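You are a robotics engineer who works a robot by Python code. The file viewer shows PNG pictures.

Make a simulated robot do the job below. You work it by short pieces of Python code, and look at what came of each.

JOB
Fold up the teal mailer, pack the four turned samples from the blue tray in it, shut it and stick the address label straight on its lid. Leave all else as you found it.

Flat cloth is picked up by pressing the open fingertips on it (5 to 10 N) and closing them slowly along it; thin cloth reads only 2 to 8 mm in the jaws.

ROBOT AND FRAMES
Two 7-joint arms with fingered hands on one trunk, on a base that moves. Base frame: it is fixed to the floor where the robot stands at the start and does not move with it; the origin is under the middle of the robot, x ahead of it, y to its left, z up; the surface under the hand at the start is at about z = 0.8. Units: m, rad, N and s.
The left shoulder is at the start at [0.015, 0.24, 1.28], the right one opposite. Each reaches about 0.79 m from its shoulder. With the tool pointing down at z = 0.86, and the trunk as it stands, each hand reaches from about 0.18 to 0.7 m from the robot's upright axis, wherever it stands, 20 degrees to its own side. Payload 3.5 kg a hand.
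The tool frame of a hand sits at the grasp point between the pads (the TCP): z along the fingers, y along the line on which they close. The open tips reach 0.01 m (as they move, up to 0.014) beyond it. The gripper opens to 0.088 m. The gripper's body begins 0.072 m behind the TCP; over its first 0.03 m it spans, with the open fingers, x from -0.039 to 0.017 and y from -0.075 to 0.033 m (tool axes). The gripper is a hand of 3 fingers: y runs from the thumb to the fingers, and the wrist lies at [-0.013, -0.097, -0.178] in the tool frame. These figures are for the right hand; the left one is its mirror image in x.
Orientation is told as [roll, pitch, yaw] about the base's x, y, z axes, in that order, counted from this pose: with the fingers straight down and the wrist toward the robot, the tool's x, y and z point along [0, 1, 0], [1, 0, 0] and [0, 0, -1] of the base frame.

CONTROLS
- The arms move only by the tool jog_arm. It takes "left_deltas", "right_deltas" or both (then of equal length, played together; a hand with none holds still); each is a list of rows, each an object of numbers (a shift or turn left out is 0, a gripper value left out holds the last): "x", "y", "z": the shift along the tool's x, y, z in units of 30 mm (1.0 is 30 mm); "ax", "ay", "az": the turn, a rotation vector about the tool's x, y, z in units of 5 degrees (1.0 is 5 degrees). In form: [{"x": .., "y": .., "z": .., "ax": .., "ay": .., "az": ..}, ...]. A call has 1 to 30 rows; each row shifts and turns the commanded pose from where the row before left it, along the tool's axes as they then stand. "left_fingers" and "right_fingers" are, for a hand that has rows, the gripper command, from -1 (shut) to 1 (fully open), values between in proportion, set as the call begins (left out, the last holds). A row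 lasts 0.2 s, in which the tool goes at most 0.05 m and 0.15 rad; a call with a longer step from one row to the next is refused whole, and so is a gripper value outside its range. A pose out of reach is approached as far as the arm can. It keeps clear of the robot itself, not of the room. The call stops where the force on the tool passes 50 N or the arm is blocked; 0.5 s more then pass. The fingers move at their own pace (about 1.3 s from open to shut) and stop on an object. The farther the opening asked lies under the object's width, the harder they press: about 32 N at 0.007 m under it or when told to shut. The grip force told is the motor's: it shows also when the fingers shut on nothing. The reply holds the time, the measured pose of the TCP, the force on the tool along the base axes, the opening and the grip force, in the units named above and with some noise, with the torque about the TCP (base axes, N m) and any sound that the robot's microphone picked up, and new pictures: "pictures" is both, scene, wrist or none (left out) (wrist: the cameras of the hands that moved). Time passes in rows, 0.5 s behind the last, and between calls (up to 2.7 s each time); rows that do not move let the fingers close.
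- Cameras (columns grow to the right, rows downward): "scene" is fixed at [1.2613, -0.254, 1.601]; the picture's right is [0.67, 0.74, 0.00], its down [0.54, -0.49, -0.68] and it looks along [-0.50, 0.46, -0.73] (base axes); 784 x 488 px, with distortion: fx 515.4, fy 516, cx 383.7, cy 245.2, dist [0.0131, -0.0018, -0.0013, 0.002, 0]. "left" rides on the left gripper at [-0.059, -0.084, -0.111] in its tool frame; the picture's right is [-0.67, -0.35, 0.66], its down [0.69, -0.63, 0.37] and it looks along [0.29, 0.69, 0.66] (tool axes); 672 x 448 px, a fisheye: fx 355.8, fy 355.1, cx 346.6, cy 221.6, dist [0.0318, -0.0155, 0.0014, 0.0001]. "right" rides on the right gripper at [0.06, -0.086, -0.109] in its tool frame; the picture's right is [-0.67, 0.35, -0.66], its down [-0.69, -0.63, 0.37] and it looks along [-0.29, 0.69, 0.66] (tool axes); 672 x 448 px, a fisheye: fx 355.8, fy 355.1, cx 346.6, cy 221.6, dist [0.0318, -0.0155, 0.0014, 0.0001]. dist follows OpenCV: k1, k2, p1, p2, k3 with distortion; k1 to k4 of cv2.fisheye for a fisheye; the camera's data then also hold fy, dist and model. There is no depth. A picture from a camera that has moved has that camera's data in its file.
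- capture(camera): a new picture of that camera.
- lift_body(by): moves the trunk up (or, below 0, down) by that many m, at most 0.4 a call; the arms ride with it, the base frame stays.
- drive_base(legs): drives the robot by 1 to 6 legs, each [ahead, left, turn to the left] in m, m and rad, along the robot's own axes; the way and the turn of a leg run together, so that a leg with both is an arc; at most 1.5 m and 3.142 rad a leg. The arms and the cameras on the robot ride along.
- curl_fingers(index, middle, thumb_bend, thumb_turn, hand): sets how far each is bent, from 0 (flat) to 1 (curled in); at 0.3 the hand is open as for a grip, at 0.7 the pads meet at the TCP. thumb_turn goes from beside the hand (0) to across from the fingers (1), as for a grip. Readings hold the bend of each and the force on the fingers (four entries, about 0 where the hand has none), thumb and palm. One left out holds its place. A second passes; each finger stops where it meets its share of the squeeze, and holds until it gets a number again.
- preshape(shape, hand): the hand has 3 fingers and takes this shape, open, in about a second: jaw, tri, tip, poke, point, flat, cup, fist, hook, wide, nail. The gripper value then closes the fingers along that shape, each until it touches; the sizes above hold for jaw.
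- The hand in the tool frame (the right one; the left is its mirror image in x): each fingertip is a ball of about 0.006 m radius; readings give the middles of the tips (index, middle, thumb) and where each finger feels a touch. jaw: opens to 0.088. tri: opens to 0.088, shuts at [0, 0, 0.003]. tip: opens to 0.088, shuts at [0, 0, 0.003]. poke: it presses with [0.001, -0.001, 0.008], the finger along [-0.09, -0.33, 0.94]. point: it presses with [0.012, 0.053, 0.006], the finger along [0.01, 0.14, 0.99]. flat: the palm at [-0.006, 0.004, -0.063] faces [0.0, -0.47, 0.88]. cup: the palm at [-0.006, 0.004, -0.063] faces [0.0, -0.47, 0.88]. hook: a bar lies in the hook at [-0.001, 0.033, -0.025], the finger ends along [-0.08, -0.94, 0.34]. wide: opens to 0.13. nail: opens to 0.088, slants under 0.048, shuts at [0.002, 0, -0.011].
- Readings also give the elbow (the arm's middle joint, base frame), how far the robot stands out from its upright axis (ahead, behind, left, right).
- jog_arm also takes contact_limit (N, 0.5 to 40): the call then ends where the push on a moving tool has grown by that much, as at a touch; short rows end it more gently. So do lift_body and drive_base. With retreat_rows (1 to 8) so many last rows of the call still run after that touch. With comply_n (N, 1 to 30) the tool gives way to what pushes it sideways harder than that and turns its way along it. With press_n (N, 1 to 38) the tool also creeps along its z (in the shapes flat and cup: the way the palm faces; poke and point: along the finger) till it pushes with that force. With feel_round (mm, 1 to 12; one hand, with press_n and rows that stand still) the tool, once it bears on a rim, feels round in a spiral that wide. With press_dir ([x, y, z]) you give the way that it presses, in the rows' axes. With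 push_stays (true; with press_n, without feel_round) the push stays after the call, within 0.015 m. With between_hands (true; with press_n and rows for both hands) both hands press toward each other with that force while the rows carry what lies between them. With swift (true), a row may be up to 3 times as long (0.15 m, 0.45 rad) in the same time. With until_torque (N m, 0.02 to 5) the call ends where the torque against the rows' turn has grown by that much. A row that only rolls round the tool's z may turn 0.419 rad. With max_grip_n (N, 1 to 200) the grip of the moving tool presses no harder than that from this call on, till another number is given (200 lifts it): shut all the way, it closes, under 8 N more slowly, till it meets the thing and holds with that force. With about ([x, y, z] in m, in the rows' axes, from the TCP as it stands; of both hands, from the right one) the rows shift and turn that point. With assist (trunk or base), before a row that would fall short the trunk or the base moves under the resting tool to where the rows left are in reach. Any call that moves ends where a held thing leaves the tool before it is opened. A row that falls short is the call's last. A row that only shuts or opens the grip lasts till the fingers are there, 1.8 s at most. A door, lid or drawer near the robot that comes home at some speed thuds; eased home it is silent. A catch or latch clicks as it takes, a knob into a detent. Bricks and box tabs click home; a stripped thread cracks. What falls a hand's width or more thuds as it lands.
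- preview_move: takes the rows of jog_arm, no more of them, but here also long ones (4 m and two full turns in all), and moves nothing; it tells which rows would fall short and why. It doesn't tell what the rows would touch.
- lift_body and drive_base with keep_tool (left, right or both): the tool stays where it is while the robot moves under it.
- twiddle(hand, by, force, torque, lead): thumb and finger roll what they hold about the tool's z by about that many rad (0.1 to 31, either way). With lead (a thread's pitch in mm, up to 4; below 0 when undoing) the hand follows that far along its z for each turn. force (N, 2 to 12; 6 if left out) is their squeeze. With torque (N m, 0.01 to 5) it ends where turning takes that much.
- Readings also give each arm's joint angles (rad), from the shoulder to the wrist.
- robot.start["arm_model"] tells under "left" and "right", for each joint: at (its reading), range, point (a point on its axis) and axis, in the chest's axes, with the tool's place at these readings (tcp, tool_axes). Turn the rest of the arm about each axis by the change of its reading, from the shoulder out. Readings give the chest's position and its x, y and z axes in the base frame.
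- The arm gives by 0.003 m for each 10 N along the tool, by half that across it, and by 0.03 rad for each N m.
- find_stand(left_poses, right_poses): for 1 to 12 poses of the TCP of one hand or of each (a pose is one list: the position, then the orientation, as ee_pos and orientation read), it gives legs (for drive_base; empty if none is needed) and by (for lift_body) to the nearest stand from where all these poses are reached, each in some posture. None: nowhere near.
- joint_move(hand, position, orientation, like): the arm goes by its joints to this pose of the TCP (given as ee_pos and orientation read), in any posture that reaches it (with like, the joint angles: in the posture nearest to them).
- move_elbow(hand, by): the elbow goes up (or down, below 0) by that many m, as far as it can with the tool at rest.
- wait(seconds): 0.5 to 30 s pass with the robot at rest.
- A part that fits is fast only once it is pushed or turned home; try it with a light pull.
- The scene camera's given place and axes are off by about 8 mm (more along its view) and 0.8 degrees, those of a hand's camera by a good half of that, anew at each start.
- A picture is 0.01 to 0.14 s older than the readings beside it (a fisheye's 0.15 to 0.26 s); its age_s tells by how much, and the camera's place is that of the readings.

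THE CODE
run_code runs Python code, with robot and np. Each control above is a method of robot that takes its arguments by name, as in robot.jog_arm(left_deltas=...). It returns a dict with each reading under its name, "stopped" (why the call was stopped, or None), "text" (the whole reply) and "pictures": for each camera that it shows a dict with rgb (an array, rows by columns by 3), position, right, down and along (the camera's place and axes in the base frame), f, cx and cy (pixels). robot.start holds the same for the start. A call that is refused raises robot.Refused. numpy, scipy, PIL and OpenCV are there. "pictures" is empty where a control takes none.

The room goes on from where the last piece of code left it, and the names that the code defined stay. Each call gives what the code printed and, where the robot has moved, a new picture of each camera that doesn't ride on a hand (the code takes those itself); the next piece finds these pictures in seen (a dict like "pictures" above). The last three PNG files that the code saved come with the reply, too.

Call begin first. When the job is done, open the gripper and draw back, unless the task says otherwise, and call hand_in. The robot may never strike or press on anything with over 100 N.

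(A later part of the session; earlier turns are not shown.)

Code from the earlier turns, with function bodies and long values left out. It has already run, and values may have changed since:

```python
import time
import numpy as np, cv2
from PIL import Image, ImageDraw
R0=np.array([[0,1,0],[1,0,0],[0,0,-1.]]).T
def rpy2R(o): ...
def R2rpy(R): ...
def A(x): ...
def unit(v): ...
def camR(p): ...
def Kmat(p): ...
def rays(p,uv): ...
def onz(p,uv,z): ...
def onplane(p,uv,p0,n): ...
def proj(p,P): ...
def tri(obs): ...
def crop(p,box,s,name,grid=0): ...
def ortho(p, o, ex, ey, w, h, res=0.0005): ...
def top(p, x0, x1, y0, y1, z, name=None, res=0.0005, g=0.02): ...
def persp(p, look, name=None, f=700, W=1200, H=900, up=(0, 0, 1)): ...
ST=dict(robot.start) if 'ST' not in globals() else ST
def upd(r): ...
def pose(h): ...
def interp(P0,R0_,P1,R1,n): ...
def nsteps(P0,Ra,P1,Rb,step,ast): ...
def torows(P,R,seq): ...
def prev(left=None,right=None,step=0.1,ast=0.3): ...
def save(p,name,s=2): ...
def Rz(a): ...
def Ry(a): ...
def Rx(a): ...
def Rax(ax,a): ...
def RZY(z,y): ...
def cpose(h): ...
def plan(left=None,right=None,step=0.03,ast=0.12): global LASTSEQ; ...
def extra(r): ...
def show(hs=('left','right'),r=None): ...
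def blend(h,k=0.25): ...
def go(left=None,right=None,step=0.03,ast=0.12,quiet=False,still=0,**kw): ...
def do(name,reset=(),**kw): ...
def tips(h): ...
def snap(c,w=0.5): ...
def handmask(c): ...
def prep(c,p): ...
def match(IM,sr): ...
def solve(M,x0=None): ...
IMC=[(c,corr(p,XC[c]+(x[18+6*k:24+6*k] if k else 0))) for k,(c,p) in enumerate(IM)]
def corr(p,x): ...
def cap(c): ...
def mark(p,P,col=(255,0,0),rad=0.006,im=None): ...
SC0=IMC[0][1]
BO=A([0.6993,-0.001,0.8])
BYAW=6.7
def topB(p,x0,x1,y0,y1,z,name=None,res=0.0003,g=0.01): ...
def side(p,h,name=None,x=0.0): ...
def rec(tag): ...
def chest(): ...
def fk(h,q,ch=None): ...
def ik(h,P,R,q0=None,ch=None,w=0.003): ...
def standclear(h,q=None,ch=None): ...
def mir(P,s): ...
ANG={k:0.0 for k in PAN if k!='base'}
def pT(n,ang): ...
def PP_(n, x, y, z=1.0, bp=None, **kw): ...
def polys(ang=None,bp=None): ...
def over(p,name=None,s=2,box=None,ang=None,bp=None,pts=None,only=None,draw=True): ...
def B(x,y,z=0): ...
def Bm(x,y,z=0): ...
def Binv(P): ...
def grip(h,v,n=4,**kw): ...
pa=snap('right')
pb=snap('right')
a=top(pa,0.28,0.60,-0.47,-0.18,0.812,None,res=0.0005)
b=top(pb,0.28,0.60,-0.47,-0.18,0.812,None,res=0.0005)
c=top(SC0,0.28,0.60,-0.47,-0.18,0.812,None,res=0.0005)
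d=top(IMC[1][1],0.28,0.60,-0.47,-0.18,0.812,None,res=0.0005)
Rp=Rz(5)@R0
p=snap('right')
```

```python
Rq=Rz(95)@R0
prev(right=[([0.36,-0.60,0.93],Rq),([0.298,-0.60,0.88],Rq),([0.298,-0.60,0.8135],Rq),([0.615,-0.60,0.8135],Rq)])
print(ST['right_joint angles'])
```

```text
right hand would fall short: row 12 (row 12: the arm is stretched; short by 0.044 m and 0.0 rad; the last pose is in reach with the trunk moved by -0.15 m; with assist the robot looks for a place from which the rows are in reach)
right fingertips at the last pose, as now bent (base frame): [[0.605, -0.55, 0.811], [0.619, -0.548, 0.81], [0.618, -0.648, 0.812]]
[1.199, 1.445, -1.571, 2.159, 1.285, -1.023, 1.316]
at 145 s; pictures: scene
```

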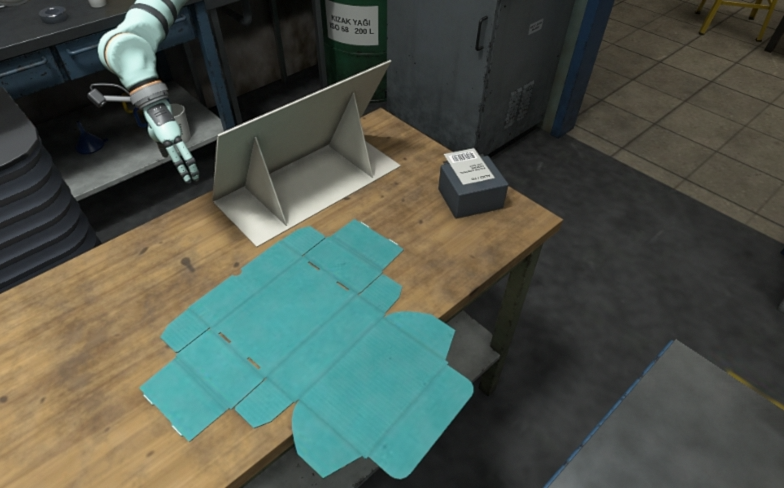

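```python
Rq2=Ry(-20)@Rq
go(right=[([0.36,-0.60,0.93],Rq),([0.298,-0.60,0.88],Rq)])
go(right=([0.298,-0.60,0.8135],Rq),step=0.015); print(tips('right'))
go(right=([0.42,-0.60,0.8135],Rq),step=0.008); print(tips('right'))
p=snap('right'); save(p,'r.png',1.5)
prev(right=([0.615,-0.60,0.8135],Rq2))
```

```text
right p [0.2976, -0.5989, 0.8799] o [ 0.2  0.1 94.8] F [-0.6, -0.7, -0.7] T [-0.05, -0.02, 0.01] op 0.0807 gf 0.1 ff [0.1, 0.0, 0.0, 0.1, 0.0, 0.0] elb [0.1883, -0.8568, 1.2555]
right p [0.2964, -0.5991, 0.8131] o [ 0.2  0.1 94.8] F [0.2, -0.6, 0.4] T [-0.02, -0.02, -0.03] op 0.0807 gf 0.0 ff [0.0, 0.1, 0.0, 0.0, 0.1, 0.1] elb [0.1958, -0.8434, 1.2069]
[[ 0.2872 -0.5514  0.8114]
 [ 0.301  -0.548   0.8101]
 [ 0.3008 -0.6488  0.813 ]]
right p [0.4195, -0.6003, 0.814] o [ 0.2  0.2 94.8] F [-1.4, -0.2, 0.0] T [-0.03, 0.01, -0.02] op 0.0808 gf 0.1 ff [0.1, 0.6, 0.0, 0.1, 1.1, 0.0] elb [0.249, -0.8061, 1.1791]
[[ 0.4103 -0.5526  0.8123]
 [ 0.425  -0.5515  0.8105]
 [ 0.424  -0.6508  0.8132]]
every row is in reach
right fingertips at the last pose, as now bent (base frame): [[0.606, -0.551, 0.808], [0.62, -0.548, 0.811], [0.618, -0.649, 0.813]]
at 159 s; pictures: scene, r.png
```

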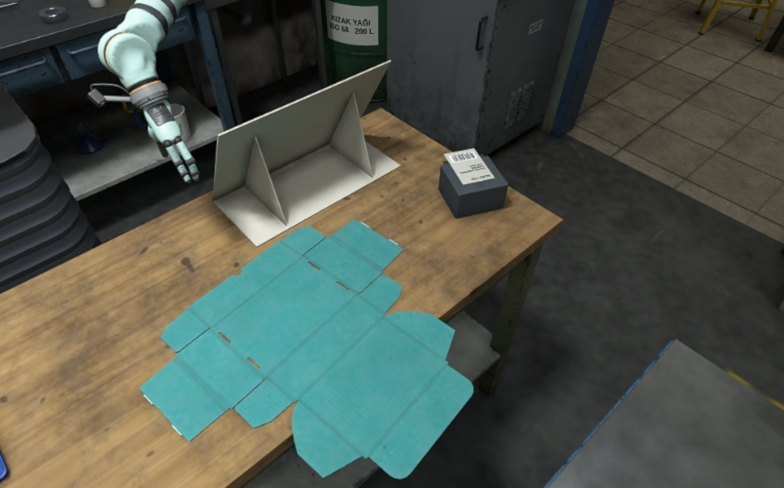

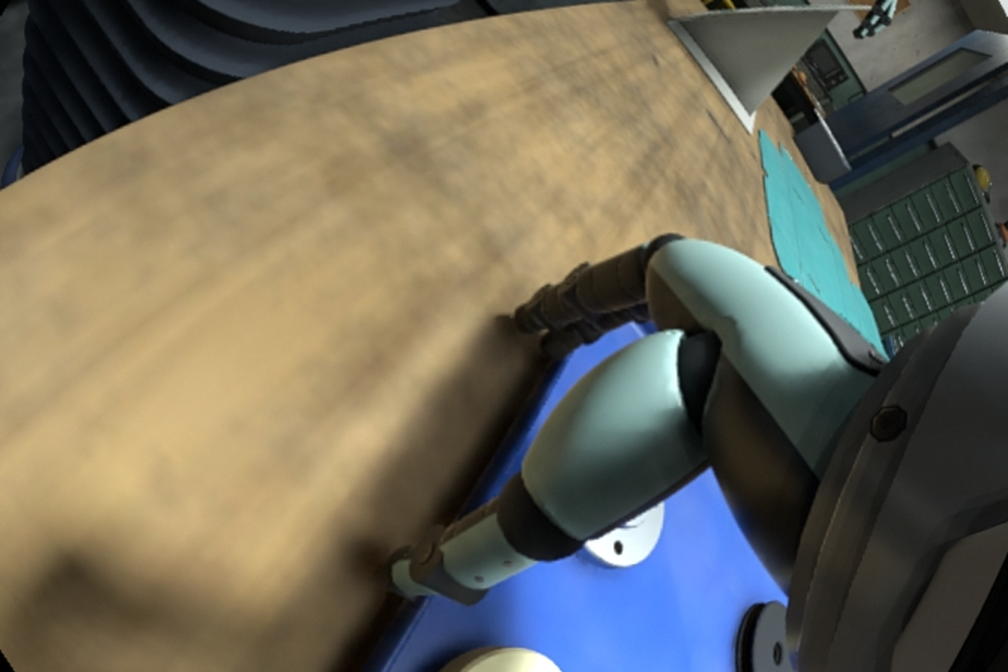

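```python
Rq2=Ry(-17)@Rq
go(right=([0.615,-0.60,0.8135],Rq2),step=0.008); print(tips('right'))
go(right=[([0.595,-0.60,0.816],Rq2),([0.58,-0.60,0.92],Rq2),([0.60,-0.62,0.98],Rz(0)@Ry(5)@R0)])
p=snap('right'); top(p,0.45,0.95,-0.78,-0.3,0.812,'top.png',res=0.0007)
```

```text
right p [0.6157, -0.5999, 0.8126] o [-16.6   1.5  94.8] F [-1.9, 1.0, 0.5] T [0.03, 0.01, 0.04] op 0.0756 gf 0.0 ff [0.0, 1.1, 0.0, 0.1, 0.7, 0.0] elb [0.335, -0.6496, 1.1318]
[[ 0.6071 -0.5523  0.8083]
 [ 0.6209 -0.5499  0.8109]
 [ 0.619  -0.6449  0.813 ]]
right p [0.5992, -0.6206, 0.9795] o [-0.1  4.8  0.1] F [-0.3, 0.5, -0.8] T [-0.01, -0.01, 0.02] op 0.081 gf 0.0 ff [0.1, 0.0, 0.1, 0.0, 0.1, 0.1] elb [0.2966, -0.7888, 1.2743]
at 173 s; pictures: scene, top.png
```

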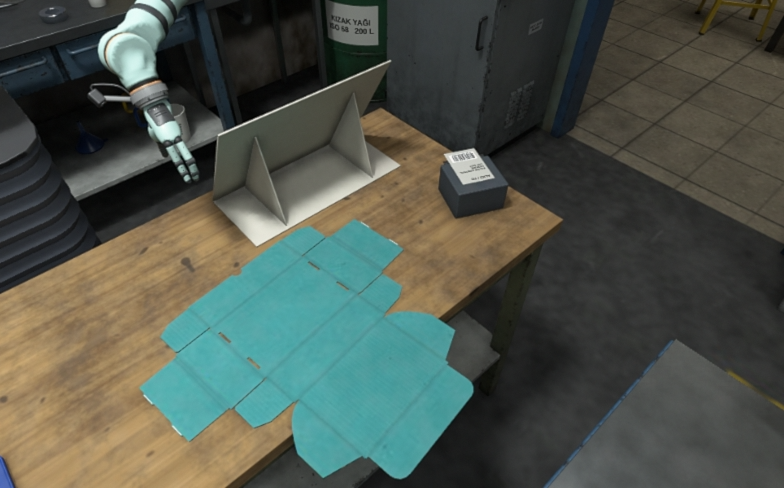

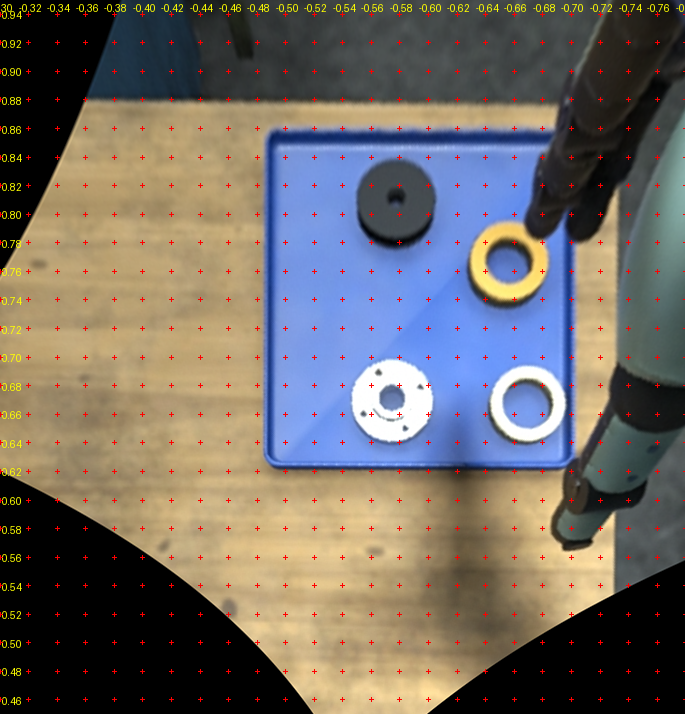

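```python
go(right=([0.48,-0.62,0.98],R0))
go(left=([0.47,-0.10,0.98],R0))
do('lift_body',by=-0.05); print(ST['chest position'])
Rd=Ry(-1)@R0
go(left=([0.56,-0.13,0.92],Rd)); print(standclear('left'))
go(left=([0.64,-0.13,0.87],Rd)); print(standclear('left'))
prev(left=[([0.665,-0.11,0.85],Rd),([0.665,-0.11,0.81],Rd),([0.665,-0.35,0.81],Rz(-10)@Rd)])
```

```text
right p [0.4788, -0.6206, 0.9807] o [ 0.1 -0.2 -0.2] F [-1.4, -0.2, -0.2] T [0.02, -0.01, -0.01] op 0.081 gf 0.0 ff [0.0, 0.1, 0.0, 0.0, 0.0, 0.1] elb [0.2223, -0.8395, 1.2848]
left p [0.4699, -0.0987, 0.9788] o [0.1 0.  0.1] F [0.3, 0.6, 0.3] T [-0.04, -0.03, -0.03] op 0.0877 gf 0.1 ff [0.1, 0.0, 0.0, 0.0, 0.1, 0.0] elb [0.213, 0.1508, 1.1639]
[0.0402, -0.3343, 1.2249]
left p [0.5588, -0.1312, 0.919] o [ 0.2 -0.7  0.1] F [-0.2, -0.2, 0.6] T [0.0, -0.01, 0.0] op 0.0877 gf 0.0 ff [0.0, 0.0, 0.0, 0.0, 0.1, 0.0] elb [0.2666, 0.0957, 1.0711]
0.073
left p [0.6424, -0.1289, 0.8684] o [ 0.1 -0.6 -0.1] F [0.0, -0.1, -0.1] T [0.03, 0.02, 0.05] op 0.0877 gf 0.1 ff [0.1, 0.0, 0.0, 0.0, 0.0, 0.0] elb [0.3058, 0.0452, 1.0641]
0.031
every row is in reach
left fingertips at the last pose, as now bent (base frame): [[0.712, -0.365, 0.809], [0.715, -0.351, 0.808], [0.615, -0.342, 0.808]]
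at 184 s; pictures: scene
```

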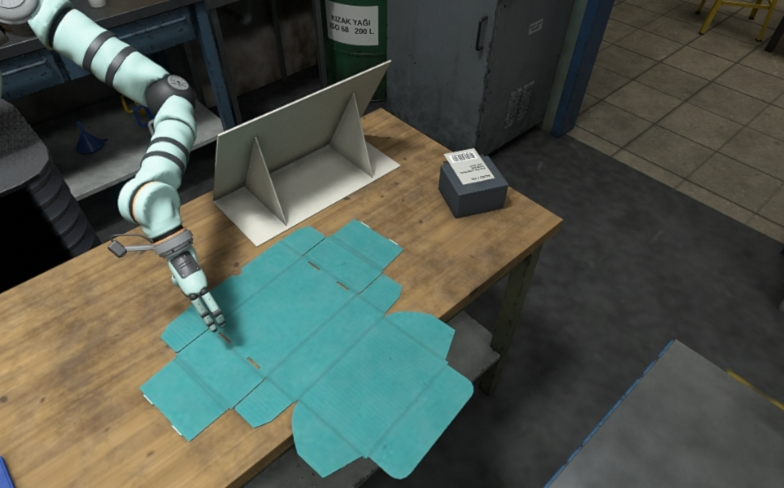

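```python
go(left=([0.70,-0.155,0.83],Rd)); print(standclear('left'))
r=go(left=([0.70,-0.155,0.80],Rd),step=0.002,contact_limit=3); print(tips('left'))
P,R=cpose('left')
r=go(left=(P,R),still=6,press_n=6); print(tips('left'),standclear('left'))
P,R=cpose('left')
r=go(left=(P+[0,-0.03,0],R),step=0.004,press_n=6)
ps=cap('scene'); over(ps,'s.png',2.5,(100,190,520,488),bp=(BO+[0,-0.03,0],BYAW))
```

```text
left p [0.6999, -0.1568, 0.8287] o [-0.2 -0.9 -0.1] F [-0.3, 0.5, 0.2] T [-0.04, -0.02, -0.02] op 0.0877 gf 0.1 ff [0.0, 0.0, 0.1, 0.1, 0.0, 0.0] elb [0.3412, -0.0259, 1.0697]
0.043
  >> stopped in row 11 (left hand): the force on the tool changed by as much as was asked; the commanded pose now lies on the row's line, as far along as the tool got
left p [0.7019, -0.1565, 0.8116] o [-0.2 -1.  -0.1] F [-0.2, 0.9, -0.3] T [0.02, -0.01, 0.02] op 0.0881 gf 0.0 ff [0.0, 0.0, 0.1, 0.0, 0.1, 0.0] elb [0.3391, -0.0351, 1.0653]
[[ 0.7508 -0.1615  0.8103]
 [ 0.7522 -0.147   0.8089]
 [ 0.6518 -0.1564  0.8093]]
left p [0.7002, -0.1552, 0.8107] o [ 0.1 -1.5 -0.1] F [0.6, -0.4, 5.7] T [0.08, -0.22, 0.03] op 0.0881 gf 0.1 ff [0.1, 4.4, 0.1, 0.0, 1.2, 0.0] elb [0.3396, -0.035, 1.0654]
[[ 0.7491 -0.1601  0.8099]
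 [ 0.7509 -0.1462  0.8088]
 [ 0.6502 -0.1551  0.808 ]] 0.051
left p [0.7014, -0.1848, 0.8106] o [-0.1 -1.4  0.2] F [-0.2, 3.1, 6.1] T [0.09, -0.16, 0.08] op 0.0778 gf 0.1 ff [0.0, 4.6, 0.0, 0.0, 1.8, 0.0] elb [0.345, -0.0553, 1.066]
at 195 s; pictures: scene, s.png
```

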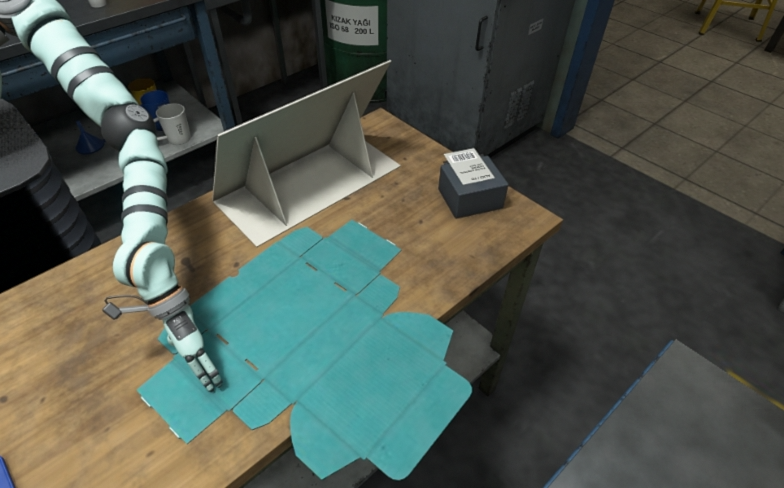

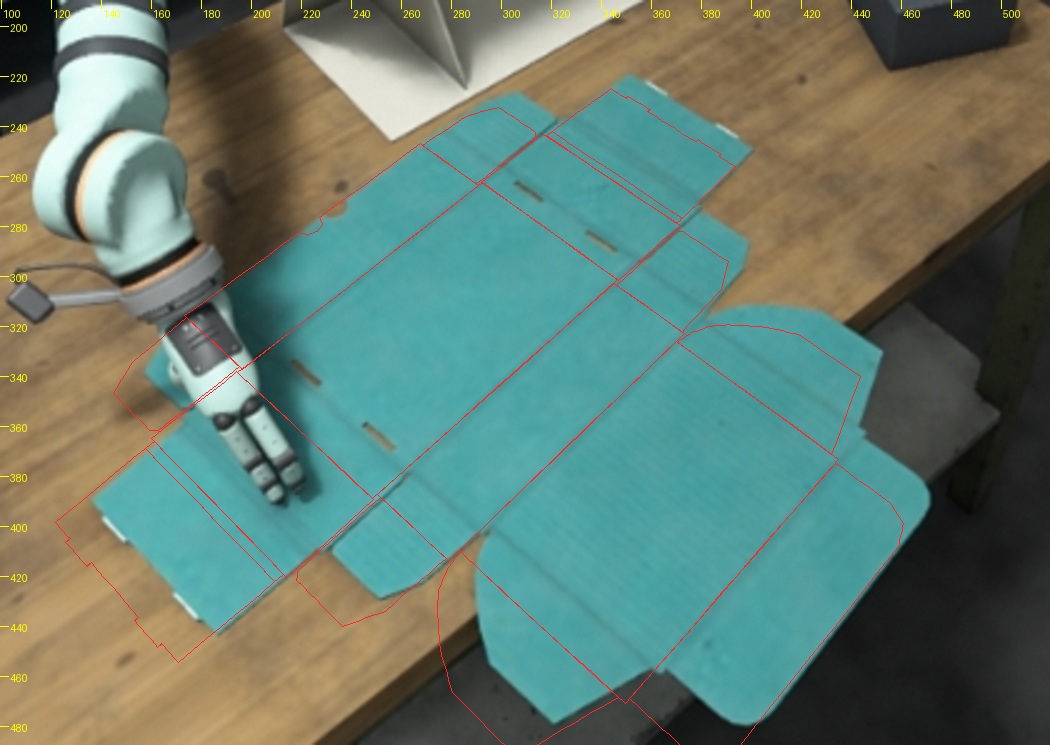

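```python
print(tips('left')); print(r['text'])
pl=cap('left'); over(pl,'l.png',2,bp=(BO+[0,-0.004,0],BYAW),pts=tips('left'))
```

```text
[[ 0.7504 -0.1895  0.8097]
 [ 0.751  -0.1752  0.8089]
 [ 0.6549 -0.1853  0.808 ]]
time_s: 194.6
left_ee_pos: [0.7014, -0.1848, 0.8106]
left_orientation: [-0.001, -0.024, 0.004]
left_contact_force: [-0.2, 3.1, 6.1]
left_wrist_torque: [0.09, -0.16, 0.08]
left_opening: 0.0778
left_gripper_force: 0.1
left_shape: jaw
left_bend: [0.3, 0.3, 0.38, 0.97]
left_finger forces: [0.0, 4.6, 0.0, 0.0, 1.8, 0.0]
left_fingertips: [[-0.0049, 0.0489, 0.0021], [0.0094, 0.0496, 0.0029], [-0.0003, -0.0466, 0.0015]]
left_touch: [-, [0.0076, 0.0531, 0.0085], [-0.004, -0.051, 0.0075]]
left_joint angles: [0.974, 0.353, -0.845, 0.808, 0.731, -0.935, 0.981]
left_elbow: [0.345, -0.0553, 1.066]
right_ee_pos: [0.4799, -0.6203, 0.9302]
right_orientation: [0.002, 0.002, -0.002]
right_contact_force: [0.5, -0.4, 0.9]
right_wrist_torque: [-0.02, 0.02, -0.03]
right_opening: 0.081
right_gripper_force: 0.0
right_shape: jaw
right_bend: [0.31, 0.3, 0.34, 0.97]
right_finger forces: [0.0, 0.0, 0.0, 0.1, 0.0, 0.1]
right_fingertips: [[0.0052, 0.0483, 0.0016], [-0.0089, 0.0494, 0.003], [-0.0002, -0.0502, 0.0014]]
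right_joint angles: [0.688, 1.37, -0.965, 2.204, 0.97, -1.236, 1.576]
right_elbow: [0.2058, -0.8532, 1.1821]
left joints allow a turn about the tool's z of: [0.349, -0.698]
trunk travel left (down, up): [-0.301, 0.154]
robot x, y, heading: [0.0492, -0.3339, 0.001]
stands out: [0.714, 0.247, 0.354, 0.581]
chest position: [0.0405, -0.3363, 1.225]
chest axes: [[0.9978, 0.0005, -0.0658], [-0.0004, 1.0, 0.0007], [0.0658, -0.0007, 0.9978]]
at 197 s; pictures: l.png
```

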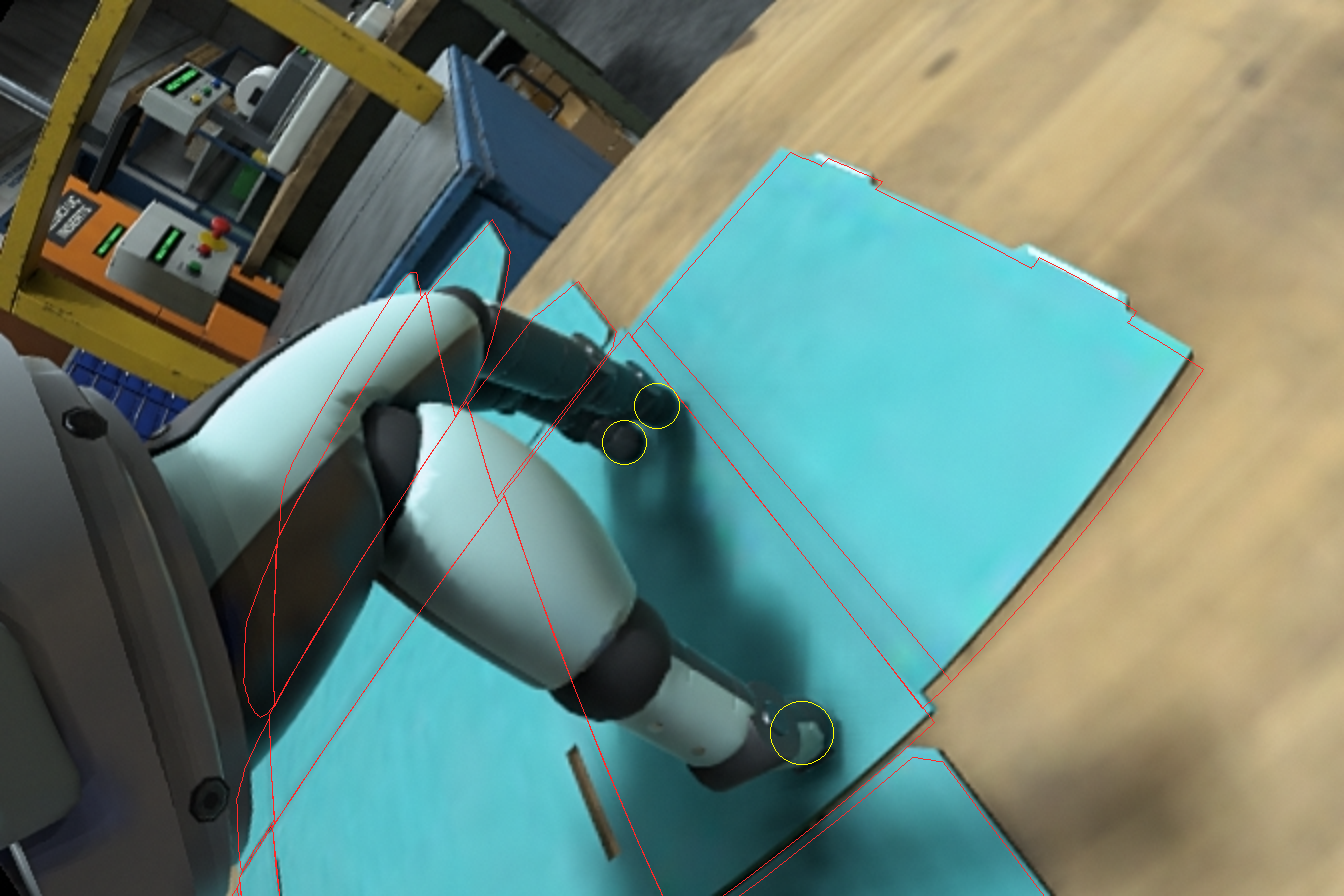

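```python
go(left=([0.68,-0.165,0.84],Rd))
do('preshape',shape='wide',hand='left'); do('wait',seconds=0.5); print(ST['left_fingertips'])
Rd=Ry(0)@R0
go(left=([0.69,-0.155,0.815],Rd)); print(standclear('left'),tips('left'))
r=go(left=([0.69,-0.155,0.785],Rd),step=0.002,contact_limit=2.5); print(tips('left'))
P,R=cpose('left')
r=go(left=(P,R),still=5,press_n=5); print(tips('left'),r.get('left_touch'))
P,R=cpose('left')
r=go(left=(P+[0,-0.03,0],R),step=0.004,press_n=5);print(tips('left'),r.get('left_touch'))
ps=cap('scene'); over(ps,'s.png',2.5,(100,190,520,488),bp=(BO+[0,-0.034,0],BYAW))
```

```text
left p [0.6783, -0.1657, 0.8371] o [ 0.1 -0.9 -0.3] F [-0.2, 0.0, 0.0] T [-0.03, 0.01, 0.0] op 0.0863 gf 0.0 ff [0.0, 0.1, 0.1, 0.1, 0.1, 0.1] elb [0.3305, -0.011, 1.0603]
[[-0.0056, 0.0697, -0.0125], [0.0098, 0.07, -0.011], [0.0, -0.0714, -0.0126]]
left p [0.6879, -0.1569, 0.8133] o [ 0.1  0.2 -0.4] F [0.0, 0.1, 1.0] T [0.01, 0.02, 0.01] op 0.13 gf 0.0 ff [0.0, 0.1, 0.1, 0.0, 0.0, 0.0] elb [0.3376, -0.0258, 1.0615]
0.045 [[ 0.7576 -0.163   0.8255]
 [ 0.758  -0.1476  0.824 ]
 [ 0.6166 -0.1564  0.8262]]
  >> stopped in row 11 (left hand): the force on the tool changed by as much as was asked; the commanded pose now lies on the row's line, as far along as the tool got
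left p [0.6913, -0.1556, 0.7975] o [ 0.1  0.1 -0.3] F [0.1, 0.8, 1.2] T [-0.01, -0.08, 0.0] op 0.1296 gf 0.0 ff [0.1, 1.2, 0.0, 0.0, 0.0, 0.1] elb [0.3382, -0.0364, 1.06]
[[ 0.761  -0.1616  0.8099]
 [ 0.7627 -0.1465  0.8094]
 [ 0.6199 -0.1553  0.8102]]
left p [0.6901, -0.1561, 0.797] o [ 0.1 -0.3 -0.3] F [-1.1, 0.3, 4.5] T [0.02, -0.32, 0.03] op 0.1296 gf 0.0 ff [0.0, 4.3, 0.0, 0.1, 0.6, 0.0] elb [0.3369, -0.036, 1.0554]
[[ 0.7597 -0.1621  0.8098]
 [ 0.7618 -0.1473  0.8095]
 [ 0.6186 -0.1557  0.8092]] [None, [0.0084, 0.0745, -0.0059], [-0.0002, -0.071, -0.0074]]
left p [0.69, -0.1837, 0.7973] o [ 0.1 -0.5  0. ] F [0.6, 2.4, 4.9] T [0.04, -0.37, 0.11] op 0.1295 gf 0.1 ff [0.0, 5.3, 0.0, 0.1, 0.1, 0.0] elb [0.3384, -0.0547, 1.0554]
[[ 0.7596 -0.1893  0.8104]
 [ 0.7613 -0.175   0.8083]
 [ 0.6189 -0.1848  0.81  ]] [None, [0.0069, 0.0751, -0.0062], None]
at 212 s; pictures: scene, s.png
```

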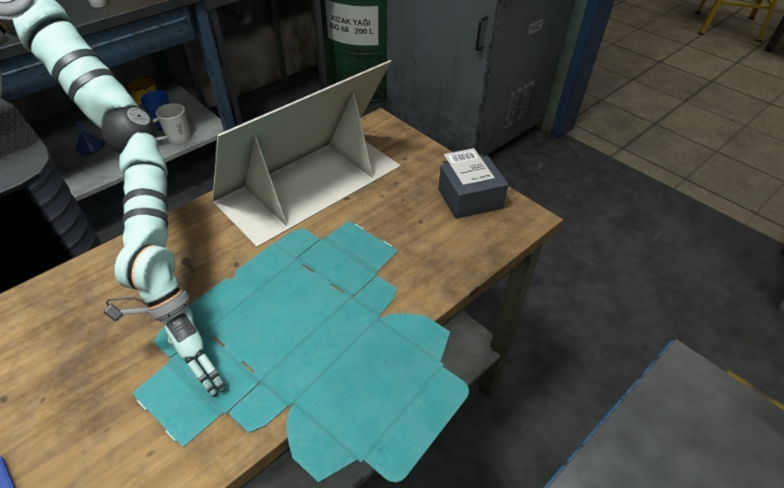

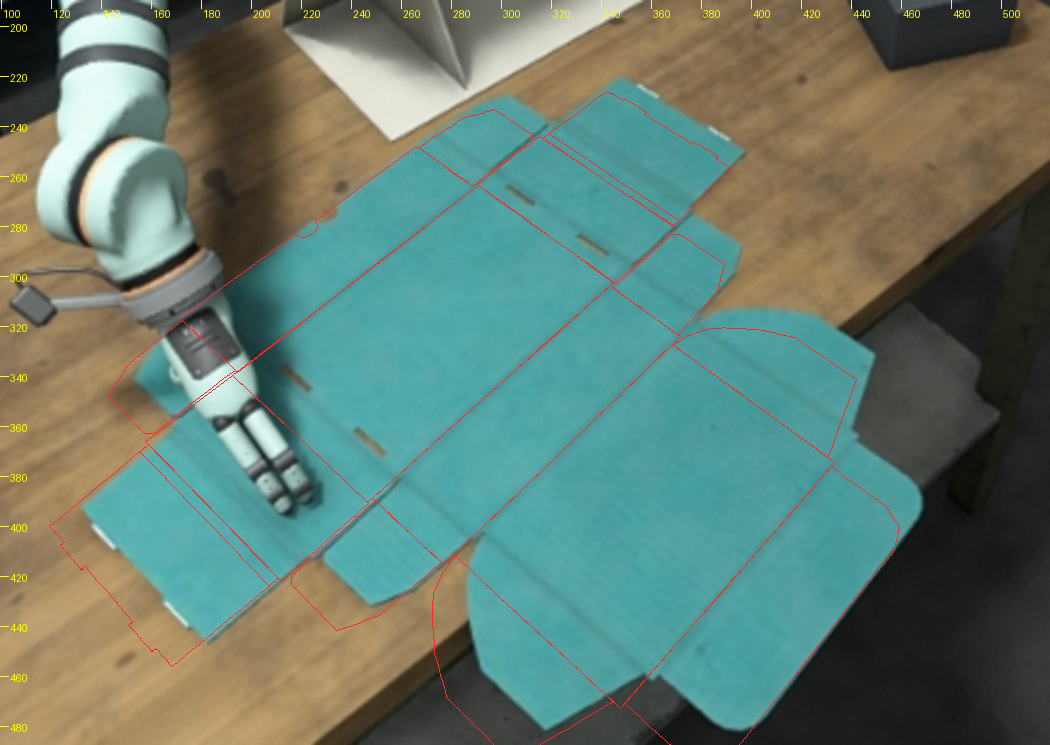

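```python
go(left=([0.66,-0.17,0.85],Rd))
do('preshape',shape='flat',hand='left'); do('wait',seconds=1.5); print(ST['left_fingertips'])
lib6=r'''
from scipy.optimize import minimize
def tealmask(p):
    hsv=cv2.cvtColor(cv2.GaussianBlur(p['rgb'],(0,0),0.6),cv2.COLOR_RGB2HSV).astype(int); H,S,V=hsv[...,0],hsv[...,1],hsv[...,2]
    teal=(H>80)&(H<98)&(S>85)&(V>25)
    wood=(H>8)&(H<28)&(S>55)&(V>30)
    return teal,wood
def render(p,ang,bp,ss=3,skip=()):
    H,W=p['rgb'].shape[:2]; m=np.zeros((H*ss,W*ss),np.uint8)
    for n,V in polys(ang,bp).items():
        if n in skip: continue
        V=np.r_[V,V[:1]]; k=5 if p['model']=='fisheye' else 1
        X=np.concatenate([np.linspace(a,b,k,endpoint=False) for a,b in zip(V[:-1],V[1:])])
        uv=(proj(p,X)+0.5)*ss-0.5
        cv2.fillPoly(m,[np.round(uv*16).astype(np.int32)],255,cv2.LINE_8,4)
    return cv2.resize(m,(W,H),interpolation=cv2.INTER_AREA).astype(np.float32)/255
def fit(ps,keys,commit=True,steps=None,bg=None,tie=None):
    global BO,BYAW
    if isinstance(ps,dict): ps=[ps]
    Ws=[]
    for p in ps:
        t,w=tealmask(p); Wt=np.where(t,1.0,np.where(w,-1.0,-0.12)).astype(np.float32)
        if p['model']!='fisheye':
            same=np.abs(cv2.GaussianBlur(p['rgb'],(0,0),1).astype(int)-cv2.GaussianBlur(SC0['rgb'],(0,0),1)).max(2)<14
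            Wt[same&~t]=-1
        Ws.append(Wt)
    def un(v):
        d=dict(zip(keys,v)); ang={k:ANG[k]+d[k] for k in d if k in ANG}
        return ang,(BO+A([d.get('x',0),d.get('y',0),0])/1000,BYAW+d.get('yaw',0)*0.3)
    def f(v):
        ang,bp=un(v); return -sum(float((render(p,ang,bp,2)*W).sum()) for p,W in zip(ps,Ws))
    v=np.zeros(len(keys)); best=f(v)
    for st in steps or (16,8,4,2,1,0.5):
        for it in range(25):
            imp=False
            for i in range(len(keys)):
                for s in(1,-1):
                    w=v.copy(); w[i]+=s*st; e=f(w)
                    if e<best-1e-3: v,best,imp=w,e,True; break
            if not imp: break
    ang,bp=un(v)
    print('fit',bp[0][:2],round(bp[1],2),{k:round(a,1) for k,a in ang.items()},round(-best))
    if commit: ANG.update(ang); BO,BYAW=bp
    return ang,bp
def at(pt,R,off): return (A(pt)-R@A(off),R)
def ftip(h,i): return A(ST[h+'_fingertips'][i])
'''
open('lib6.py','w').write(lib6); exec(lib6)
ps=cap('scene'); t0=time.time(); fit(ps,['x','y','yaw']); print(time.time()-t0)
over(ps,'s.png',2.5,(100,190,520,488))
```

```text
left p [0.661, -0.1723, 0.8467] o [-0.1  0.8 -0.1] F [0.5, 0.4, -0.4] T [-0.02, -0.01, -0.03] op 0.1296 gf 0.1 ff [0.0, 0.0, 0.0, 0.0, 0.1, 0.0] elb [0.3235, -0.0054, 1.0521]
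[[-0.0103, 0.0813, -0.0201], [0.0082, 0.0886, -0.0168], [-0.0334, 0.0475, -0.0394]]
fit [ 0.6988 -0.014 ] 7.45 {} 49519
1.2464797496795654
at 219 s; pictures: scene, s.png
```

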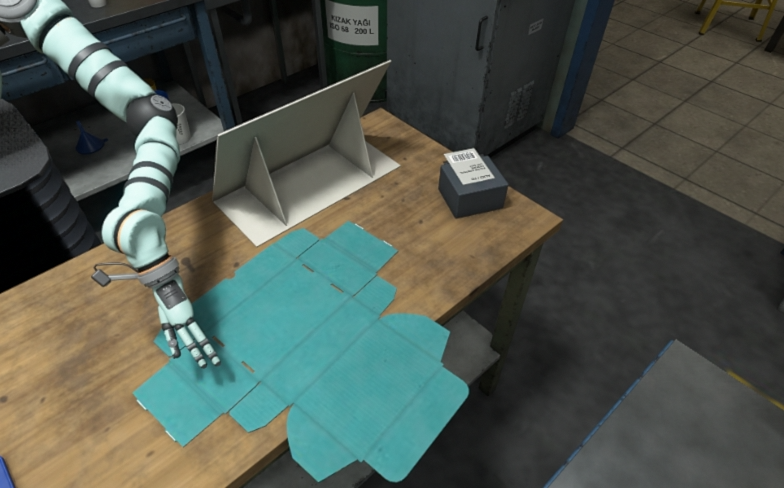

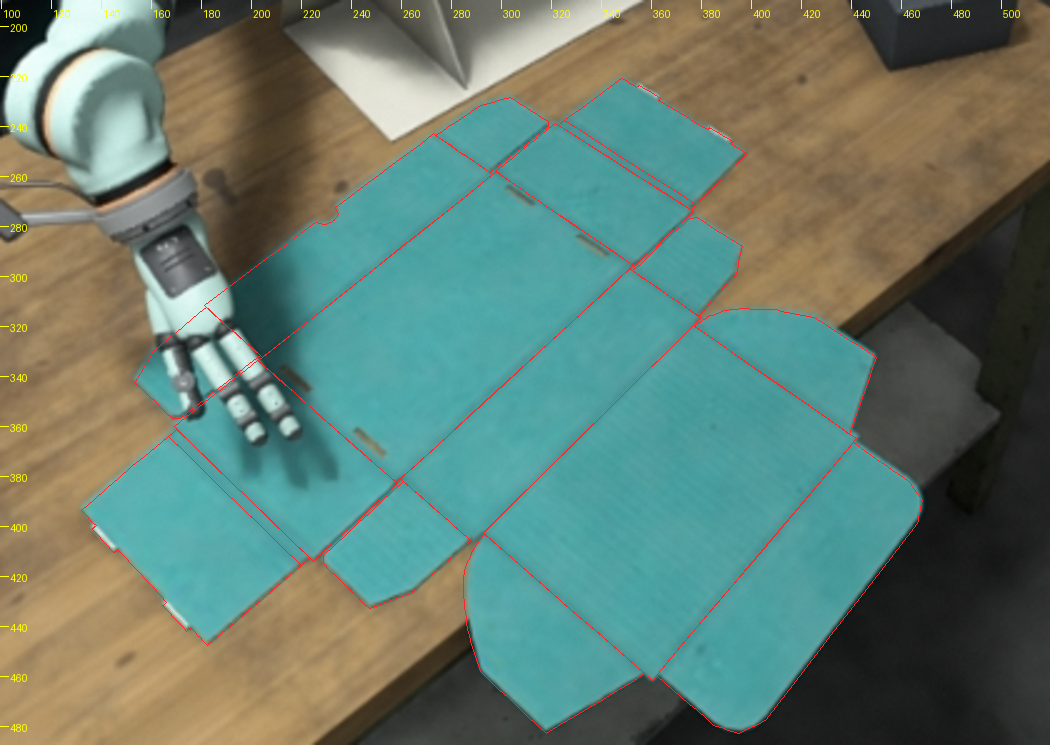

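```python
def touchdown(h,pt,R,off,F=4,zs=0.0078,hover=0.012,app=0.04):
    # brings the ball at tool offset off down on the card at pt (x,y), then presses with F
    pt=A(pt)[:2]; z=0.8+zs
    go(**{h:[at([*pt,z+app],R,off),at([*pt,z+hover],R,off)]},quiet=True)
    go(**{h:at([*pt,z-0.008],R,off)},step=0.003,contact_limit=2.5,quiet=True)
    P,R1=cpose(h); d=(R1.T@A([0,0,-1.])).tolist()
    r=go(**{h:(P,R1)},still=4,press_n=F,press_dir=d); print('  touch',r.get(h+'_touch'),'tips',tips(h).tolist())
    return r
def drag(h,dxy,dyaw=0,F=4,step=0.008,off=None):
    P,R=cpose(h); d=(R.T@A([0,0,-1.])).tolist(); off=A([0,0,0]) if off is None else off
    r=go(**{h:at(P+R@off+[*dxy,0],Rz(dyaw)@R,off)},step=step,ast=0.05,press_n=F,press_dir=d); return r
offm=ftip('left',1)
Rf=Rx(-8)@R0
print([ (Rf@ftip('left',i)) for i in range(3)])
Rf=Rx(8)@R0
print([ (Rf@ftip('left',i)) for i in range(3)])
```

```text
[array([ 0.0813, -0.0074,  0.0213]), array([0.0886, 0.0105, 0.0155]), array([ 0.0475, -0.0276,  0.0437])]
[array([ 0.0813, -0.013 ,  0.0185]), array([0.0886, 0.0058, 0.0178]), array([ 0.0475, -0.0386,  0.0344])]
at 219 s; pictures: none, as the robot has not moved
```

```python
Rf=Rx(9)@R0
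touchdown('left',(0.80,-0.135),Rf,offm,F=4); print(standclear('left'))
drag('left',(0,-0.08),-4,off=offm)
ps=cap('scene'); BO=BO+[0,-0.08,0]; fit(ps,['x','y','yaw']); over(ps,'s.png',2,(0,190,520,488))
```

```text
>> stopped in row 6 (left hand): the force on the tool changed by as much as was asked; the commanded pose now lies on the row's line, as far along as the tool got
left p [0.7123, -0.141, 0.7887] o [ 9.1 -0.1 -0.3] F [-0.8, 1.1, 3.6] T [0.02, -0.29, 0.06] op 0.0807 gf 0.1 ff [0.4, 3.1, 0.1, 0.1, 0.0, 0.0] elb [0.3561, -0.0862, 1.079]
  touch [[-0.0099, 0.081, -0.0162], [0.0091, 0.0893, -0.0141], None] tips [[0.7933000671071944, -0.15473318197124916, 0.8077328358784123], [0.8013201237741043, -0.13494601654991487, 0.8065467601437701], [0.759927083803152, -0.18084036357522007, 0.8234566730082414]]
0.083
  >> left hand out of reach, approached as far as the arm can: row 9 (row 9: the arm is stretched; short by 0.003 m and 0.0 rad)
left p [0.7131, -0.2049, 0.7892] o [ 9.3 -0.2 -3.4] F [-1.5, 1.3, 3.8] T [-0.04, -0.38, 0.13] op 0.0807 gf 0.0 ff [0.4, 3.4, 0.1, 0.1, 0.0, 0.1] elb [0.3607, -0.1571, 1.0984]
fit [ 0.7048 -0.059 ] 4.45 {} 50590
at 230 s; pictures: scene, s.png
```

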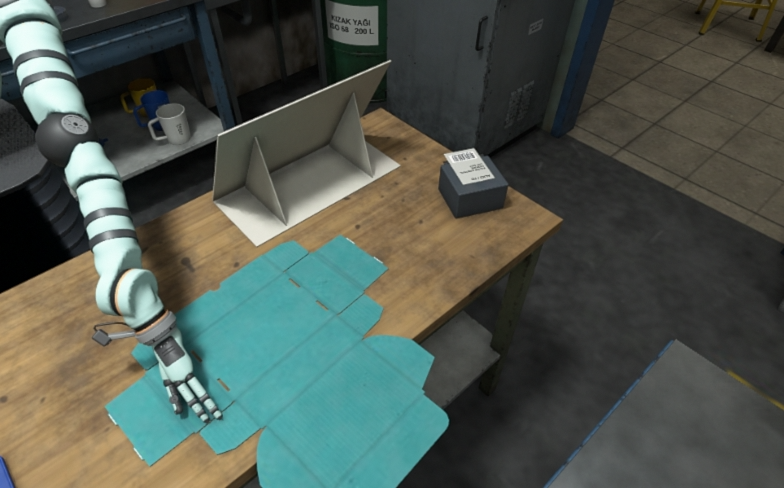

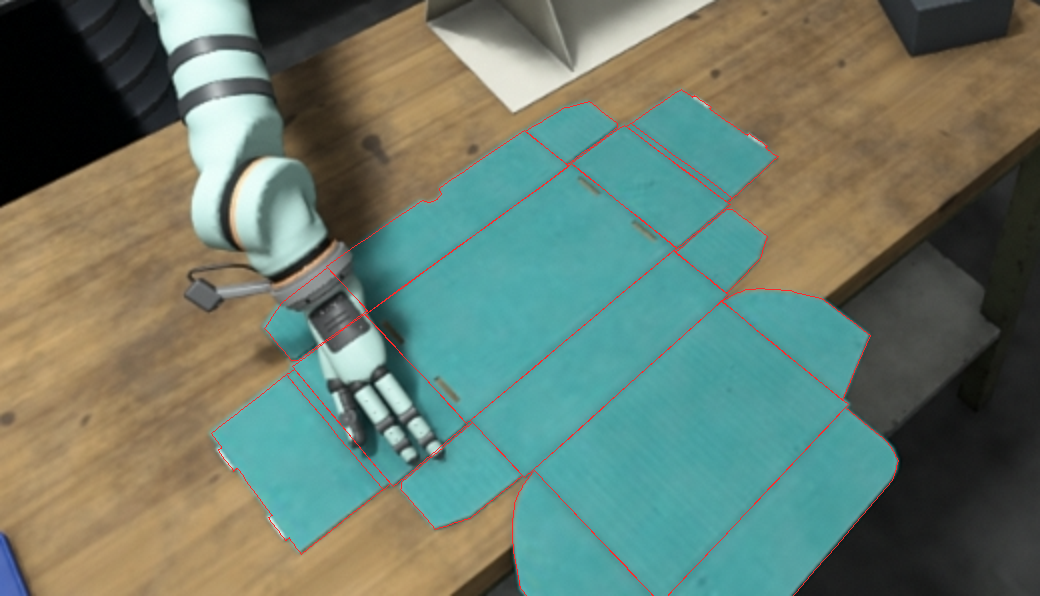

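```python
OBST={'stand':(0.34,0.532,0.043,0.46),'tray':(0.623,0.86,-0.702,-0.486)}
def clear(bp=None,ang=None):
    out={}
    X=np.concatenate([np.linspace(a,b,12) for V in polys(ang,bp).values() for a,b in zip(V,np.roll(V,1,0))])
    X=X[X[:,2]<0.82]
    for k,(x0,x1,y0,y1) in OBST.items():
        dx=np.maximum(x0-X[:,0],X[:,0]-x1); dy=np.maximum(y0-X[:,1],X[:,1]-y1)
        out[k]=round(float(np.where((dx>0)&(dy>0),np.hypot(dx,dy),np.maximum(dx,dy)).min()),3)
    out['xmin']=round(float(X[:,0].min()),3); return out
for d,dy in (((-0.04,-0.08),-6),((-0.05,-0.06),-7)):
    drag('left',d,dy,off=offm)
    ps=cap('scene'); BO=BO+[d[0]*.6,d[1]*.8,0]; BYAW+=dy; fit(ps,['x','y','yaw']); print(clear())
over(ps,'s.png',2,(0,190,520,488))
```

```text
left p [0.6713, -0.2746, 0.79] o [ 9.  -0.1 -9.4] F [0.3, 0.8, 3.4] T [-0.05, -0.28, 0.14] op 0.0807 gf 0.0 ff [0.3, 3.2, 0.0, 0.0, 0.0, 0.0] elb [0.3393, -0.1274, 1.065]
fit [ 0.6878 -0.118 ] -3.95 {} 49768
{'stand': 0.02, 'tray': 0.091, 'xmin': 0.529}
left p [0.6216, -0.3244, 0.7896] o [  8.9  -0.2 -16.6] F [0.8, 1.6, 4.4] T [-0.1, -0.3, 0.1] op 0.0807 gf 0.0 ff [0.2, 3.4, 0.1, 0.0, 0.0, 0.0] elb [0.3178, -0.1106, 1.0282]
fit [ 0.6668 -0.159 ] -11.1 {} 48491
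{'stand': 0.027, 'tray': 0.048, 'xmin': 0.493}
at 239 s; pictures: scene, s.png
```

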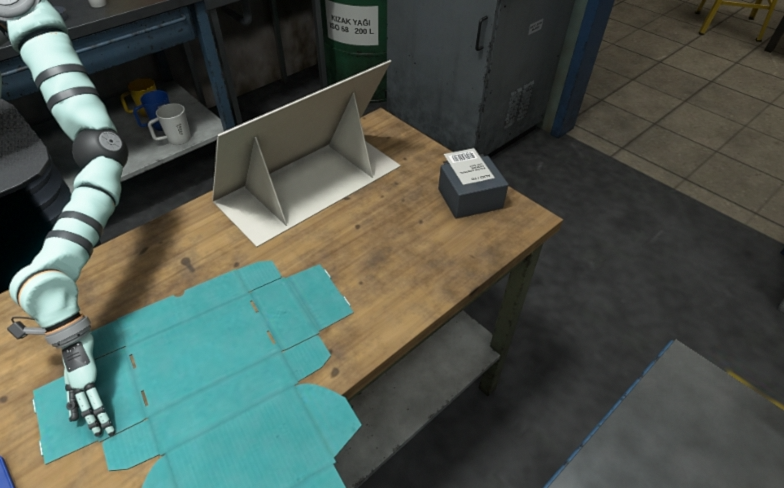

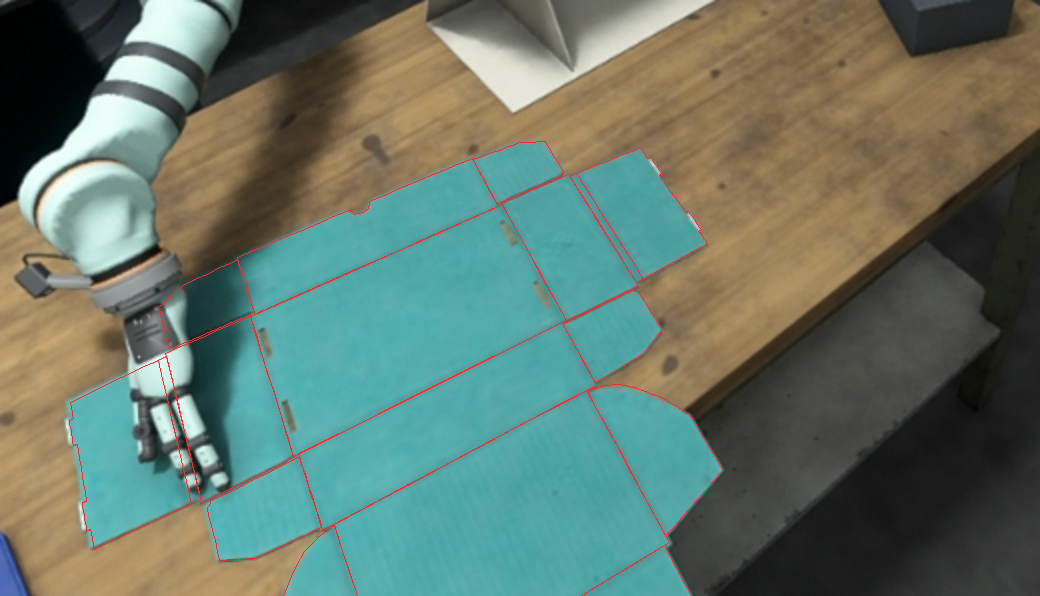

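```python
def up(h,dz=0.04,**kw):
    P,R=cpose(h); return go(**{h:(P+[0,0,dz],R)},**kw)
up('left',0.03,quiet=True)
Rf=Rz(-12)@Rx(9)@R0
touchdown('left',(0.645,-0.25),Rf,offm,F=5)
for d,dy in (((-0.06,-0.02),-2),((-0.055,-0.035),-1)):
    drag('left',d,dy,F=5,off=offm)
    ps=cap('scene'); BO=BO+[d[0]*.7,d[1]*.7,0]; BYAW+=dy; fit(ps,['x','y','yaw']); print(clear())
over(ps,'s.png',2,(0,190,520,488))
```

```text
>> stopped in row 7 (left hand): the force on the tool changed by as much as was asked; the commanded pose now lies on the row's line, as far along as the tool got
left p [0.5563, -0.238, 0.787] o [  8.9  -0.4 -12.2] F [-0.8, 0.0, 2.4] T [-0.12, -0.24, -0.03] op 0.0 gf 0.1 ff [1.7, 1.1, 0.1, 0.0, 0.1, 0.0] elb [0.2606, -0.0176, 0.9898]
  touch [[-0.0107, 0.0823, -0.0178], [0.0083, 0.0906, -0.0141], None] tips [[0.6333082580948641, -0.26867398575519164, 0.8083968404930516], [0.6460182433978614, -0.2510727792373863, 0.8081442484995958], [0.5945316322078403, -0.2866660887418456, 0.8221222736350488]]
left p [0.4979, -0.2529, 0.7877] o [  9.   -0.8 -13.8] F [2.0, 0.5, 6.5] T [-0.16, -0.45, 0.08] op 0.0807 gf 0.1 ff [1.3, 4.1, 0.0, 0.0, 0.0, 0.0] elb [0.2265, -0.0129, 0.9678]
fit [ 0.6473 -0.167 ] -13.1 {} 49770
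{'stand': 0.019, 'tray': 0.039, 'xmin': 0.468}
left p [0.442, -0.286, 0.7878] o [  8.8  -0.4 -14.6] F [0.5, 1.0, 4.4] T [-0.06, -0.33, 0.08] op 0.0807 gf 0.1 ff [0.2, 3.6, 0.0, 0.0, 0.0, 0.0] elb [0.1915, -0.0295, 0.9486]
fit [ 0.6263 -0.1815] -13.8 {} 50287
{'stand': 0.014, 'tray': 0.025, 'xmin': 0.446}
at 256 s; pictures: scene, s.png
```

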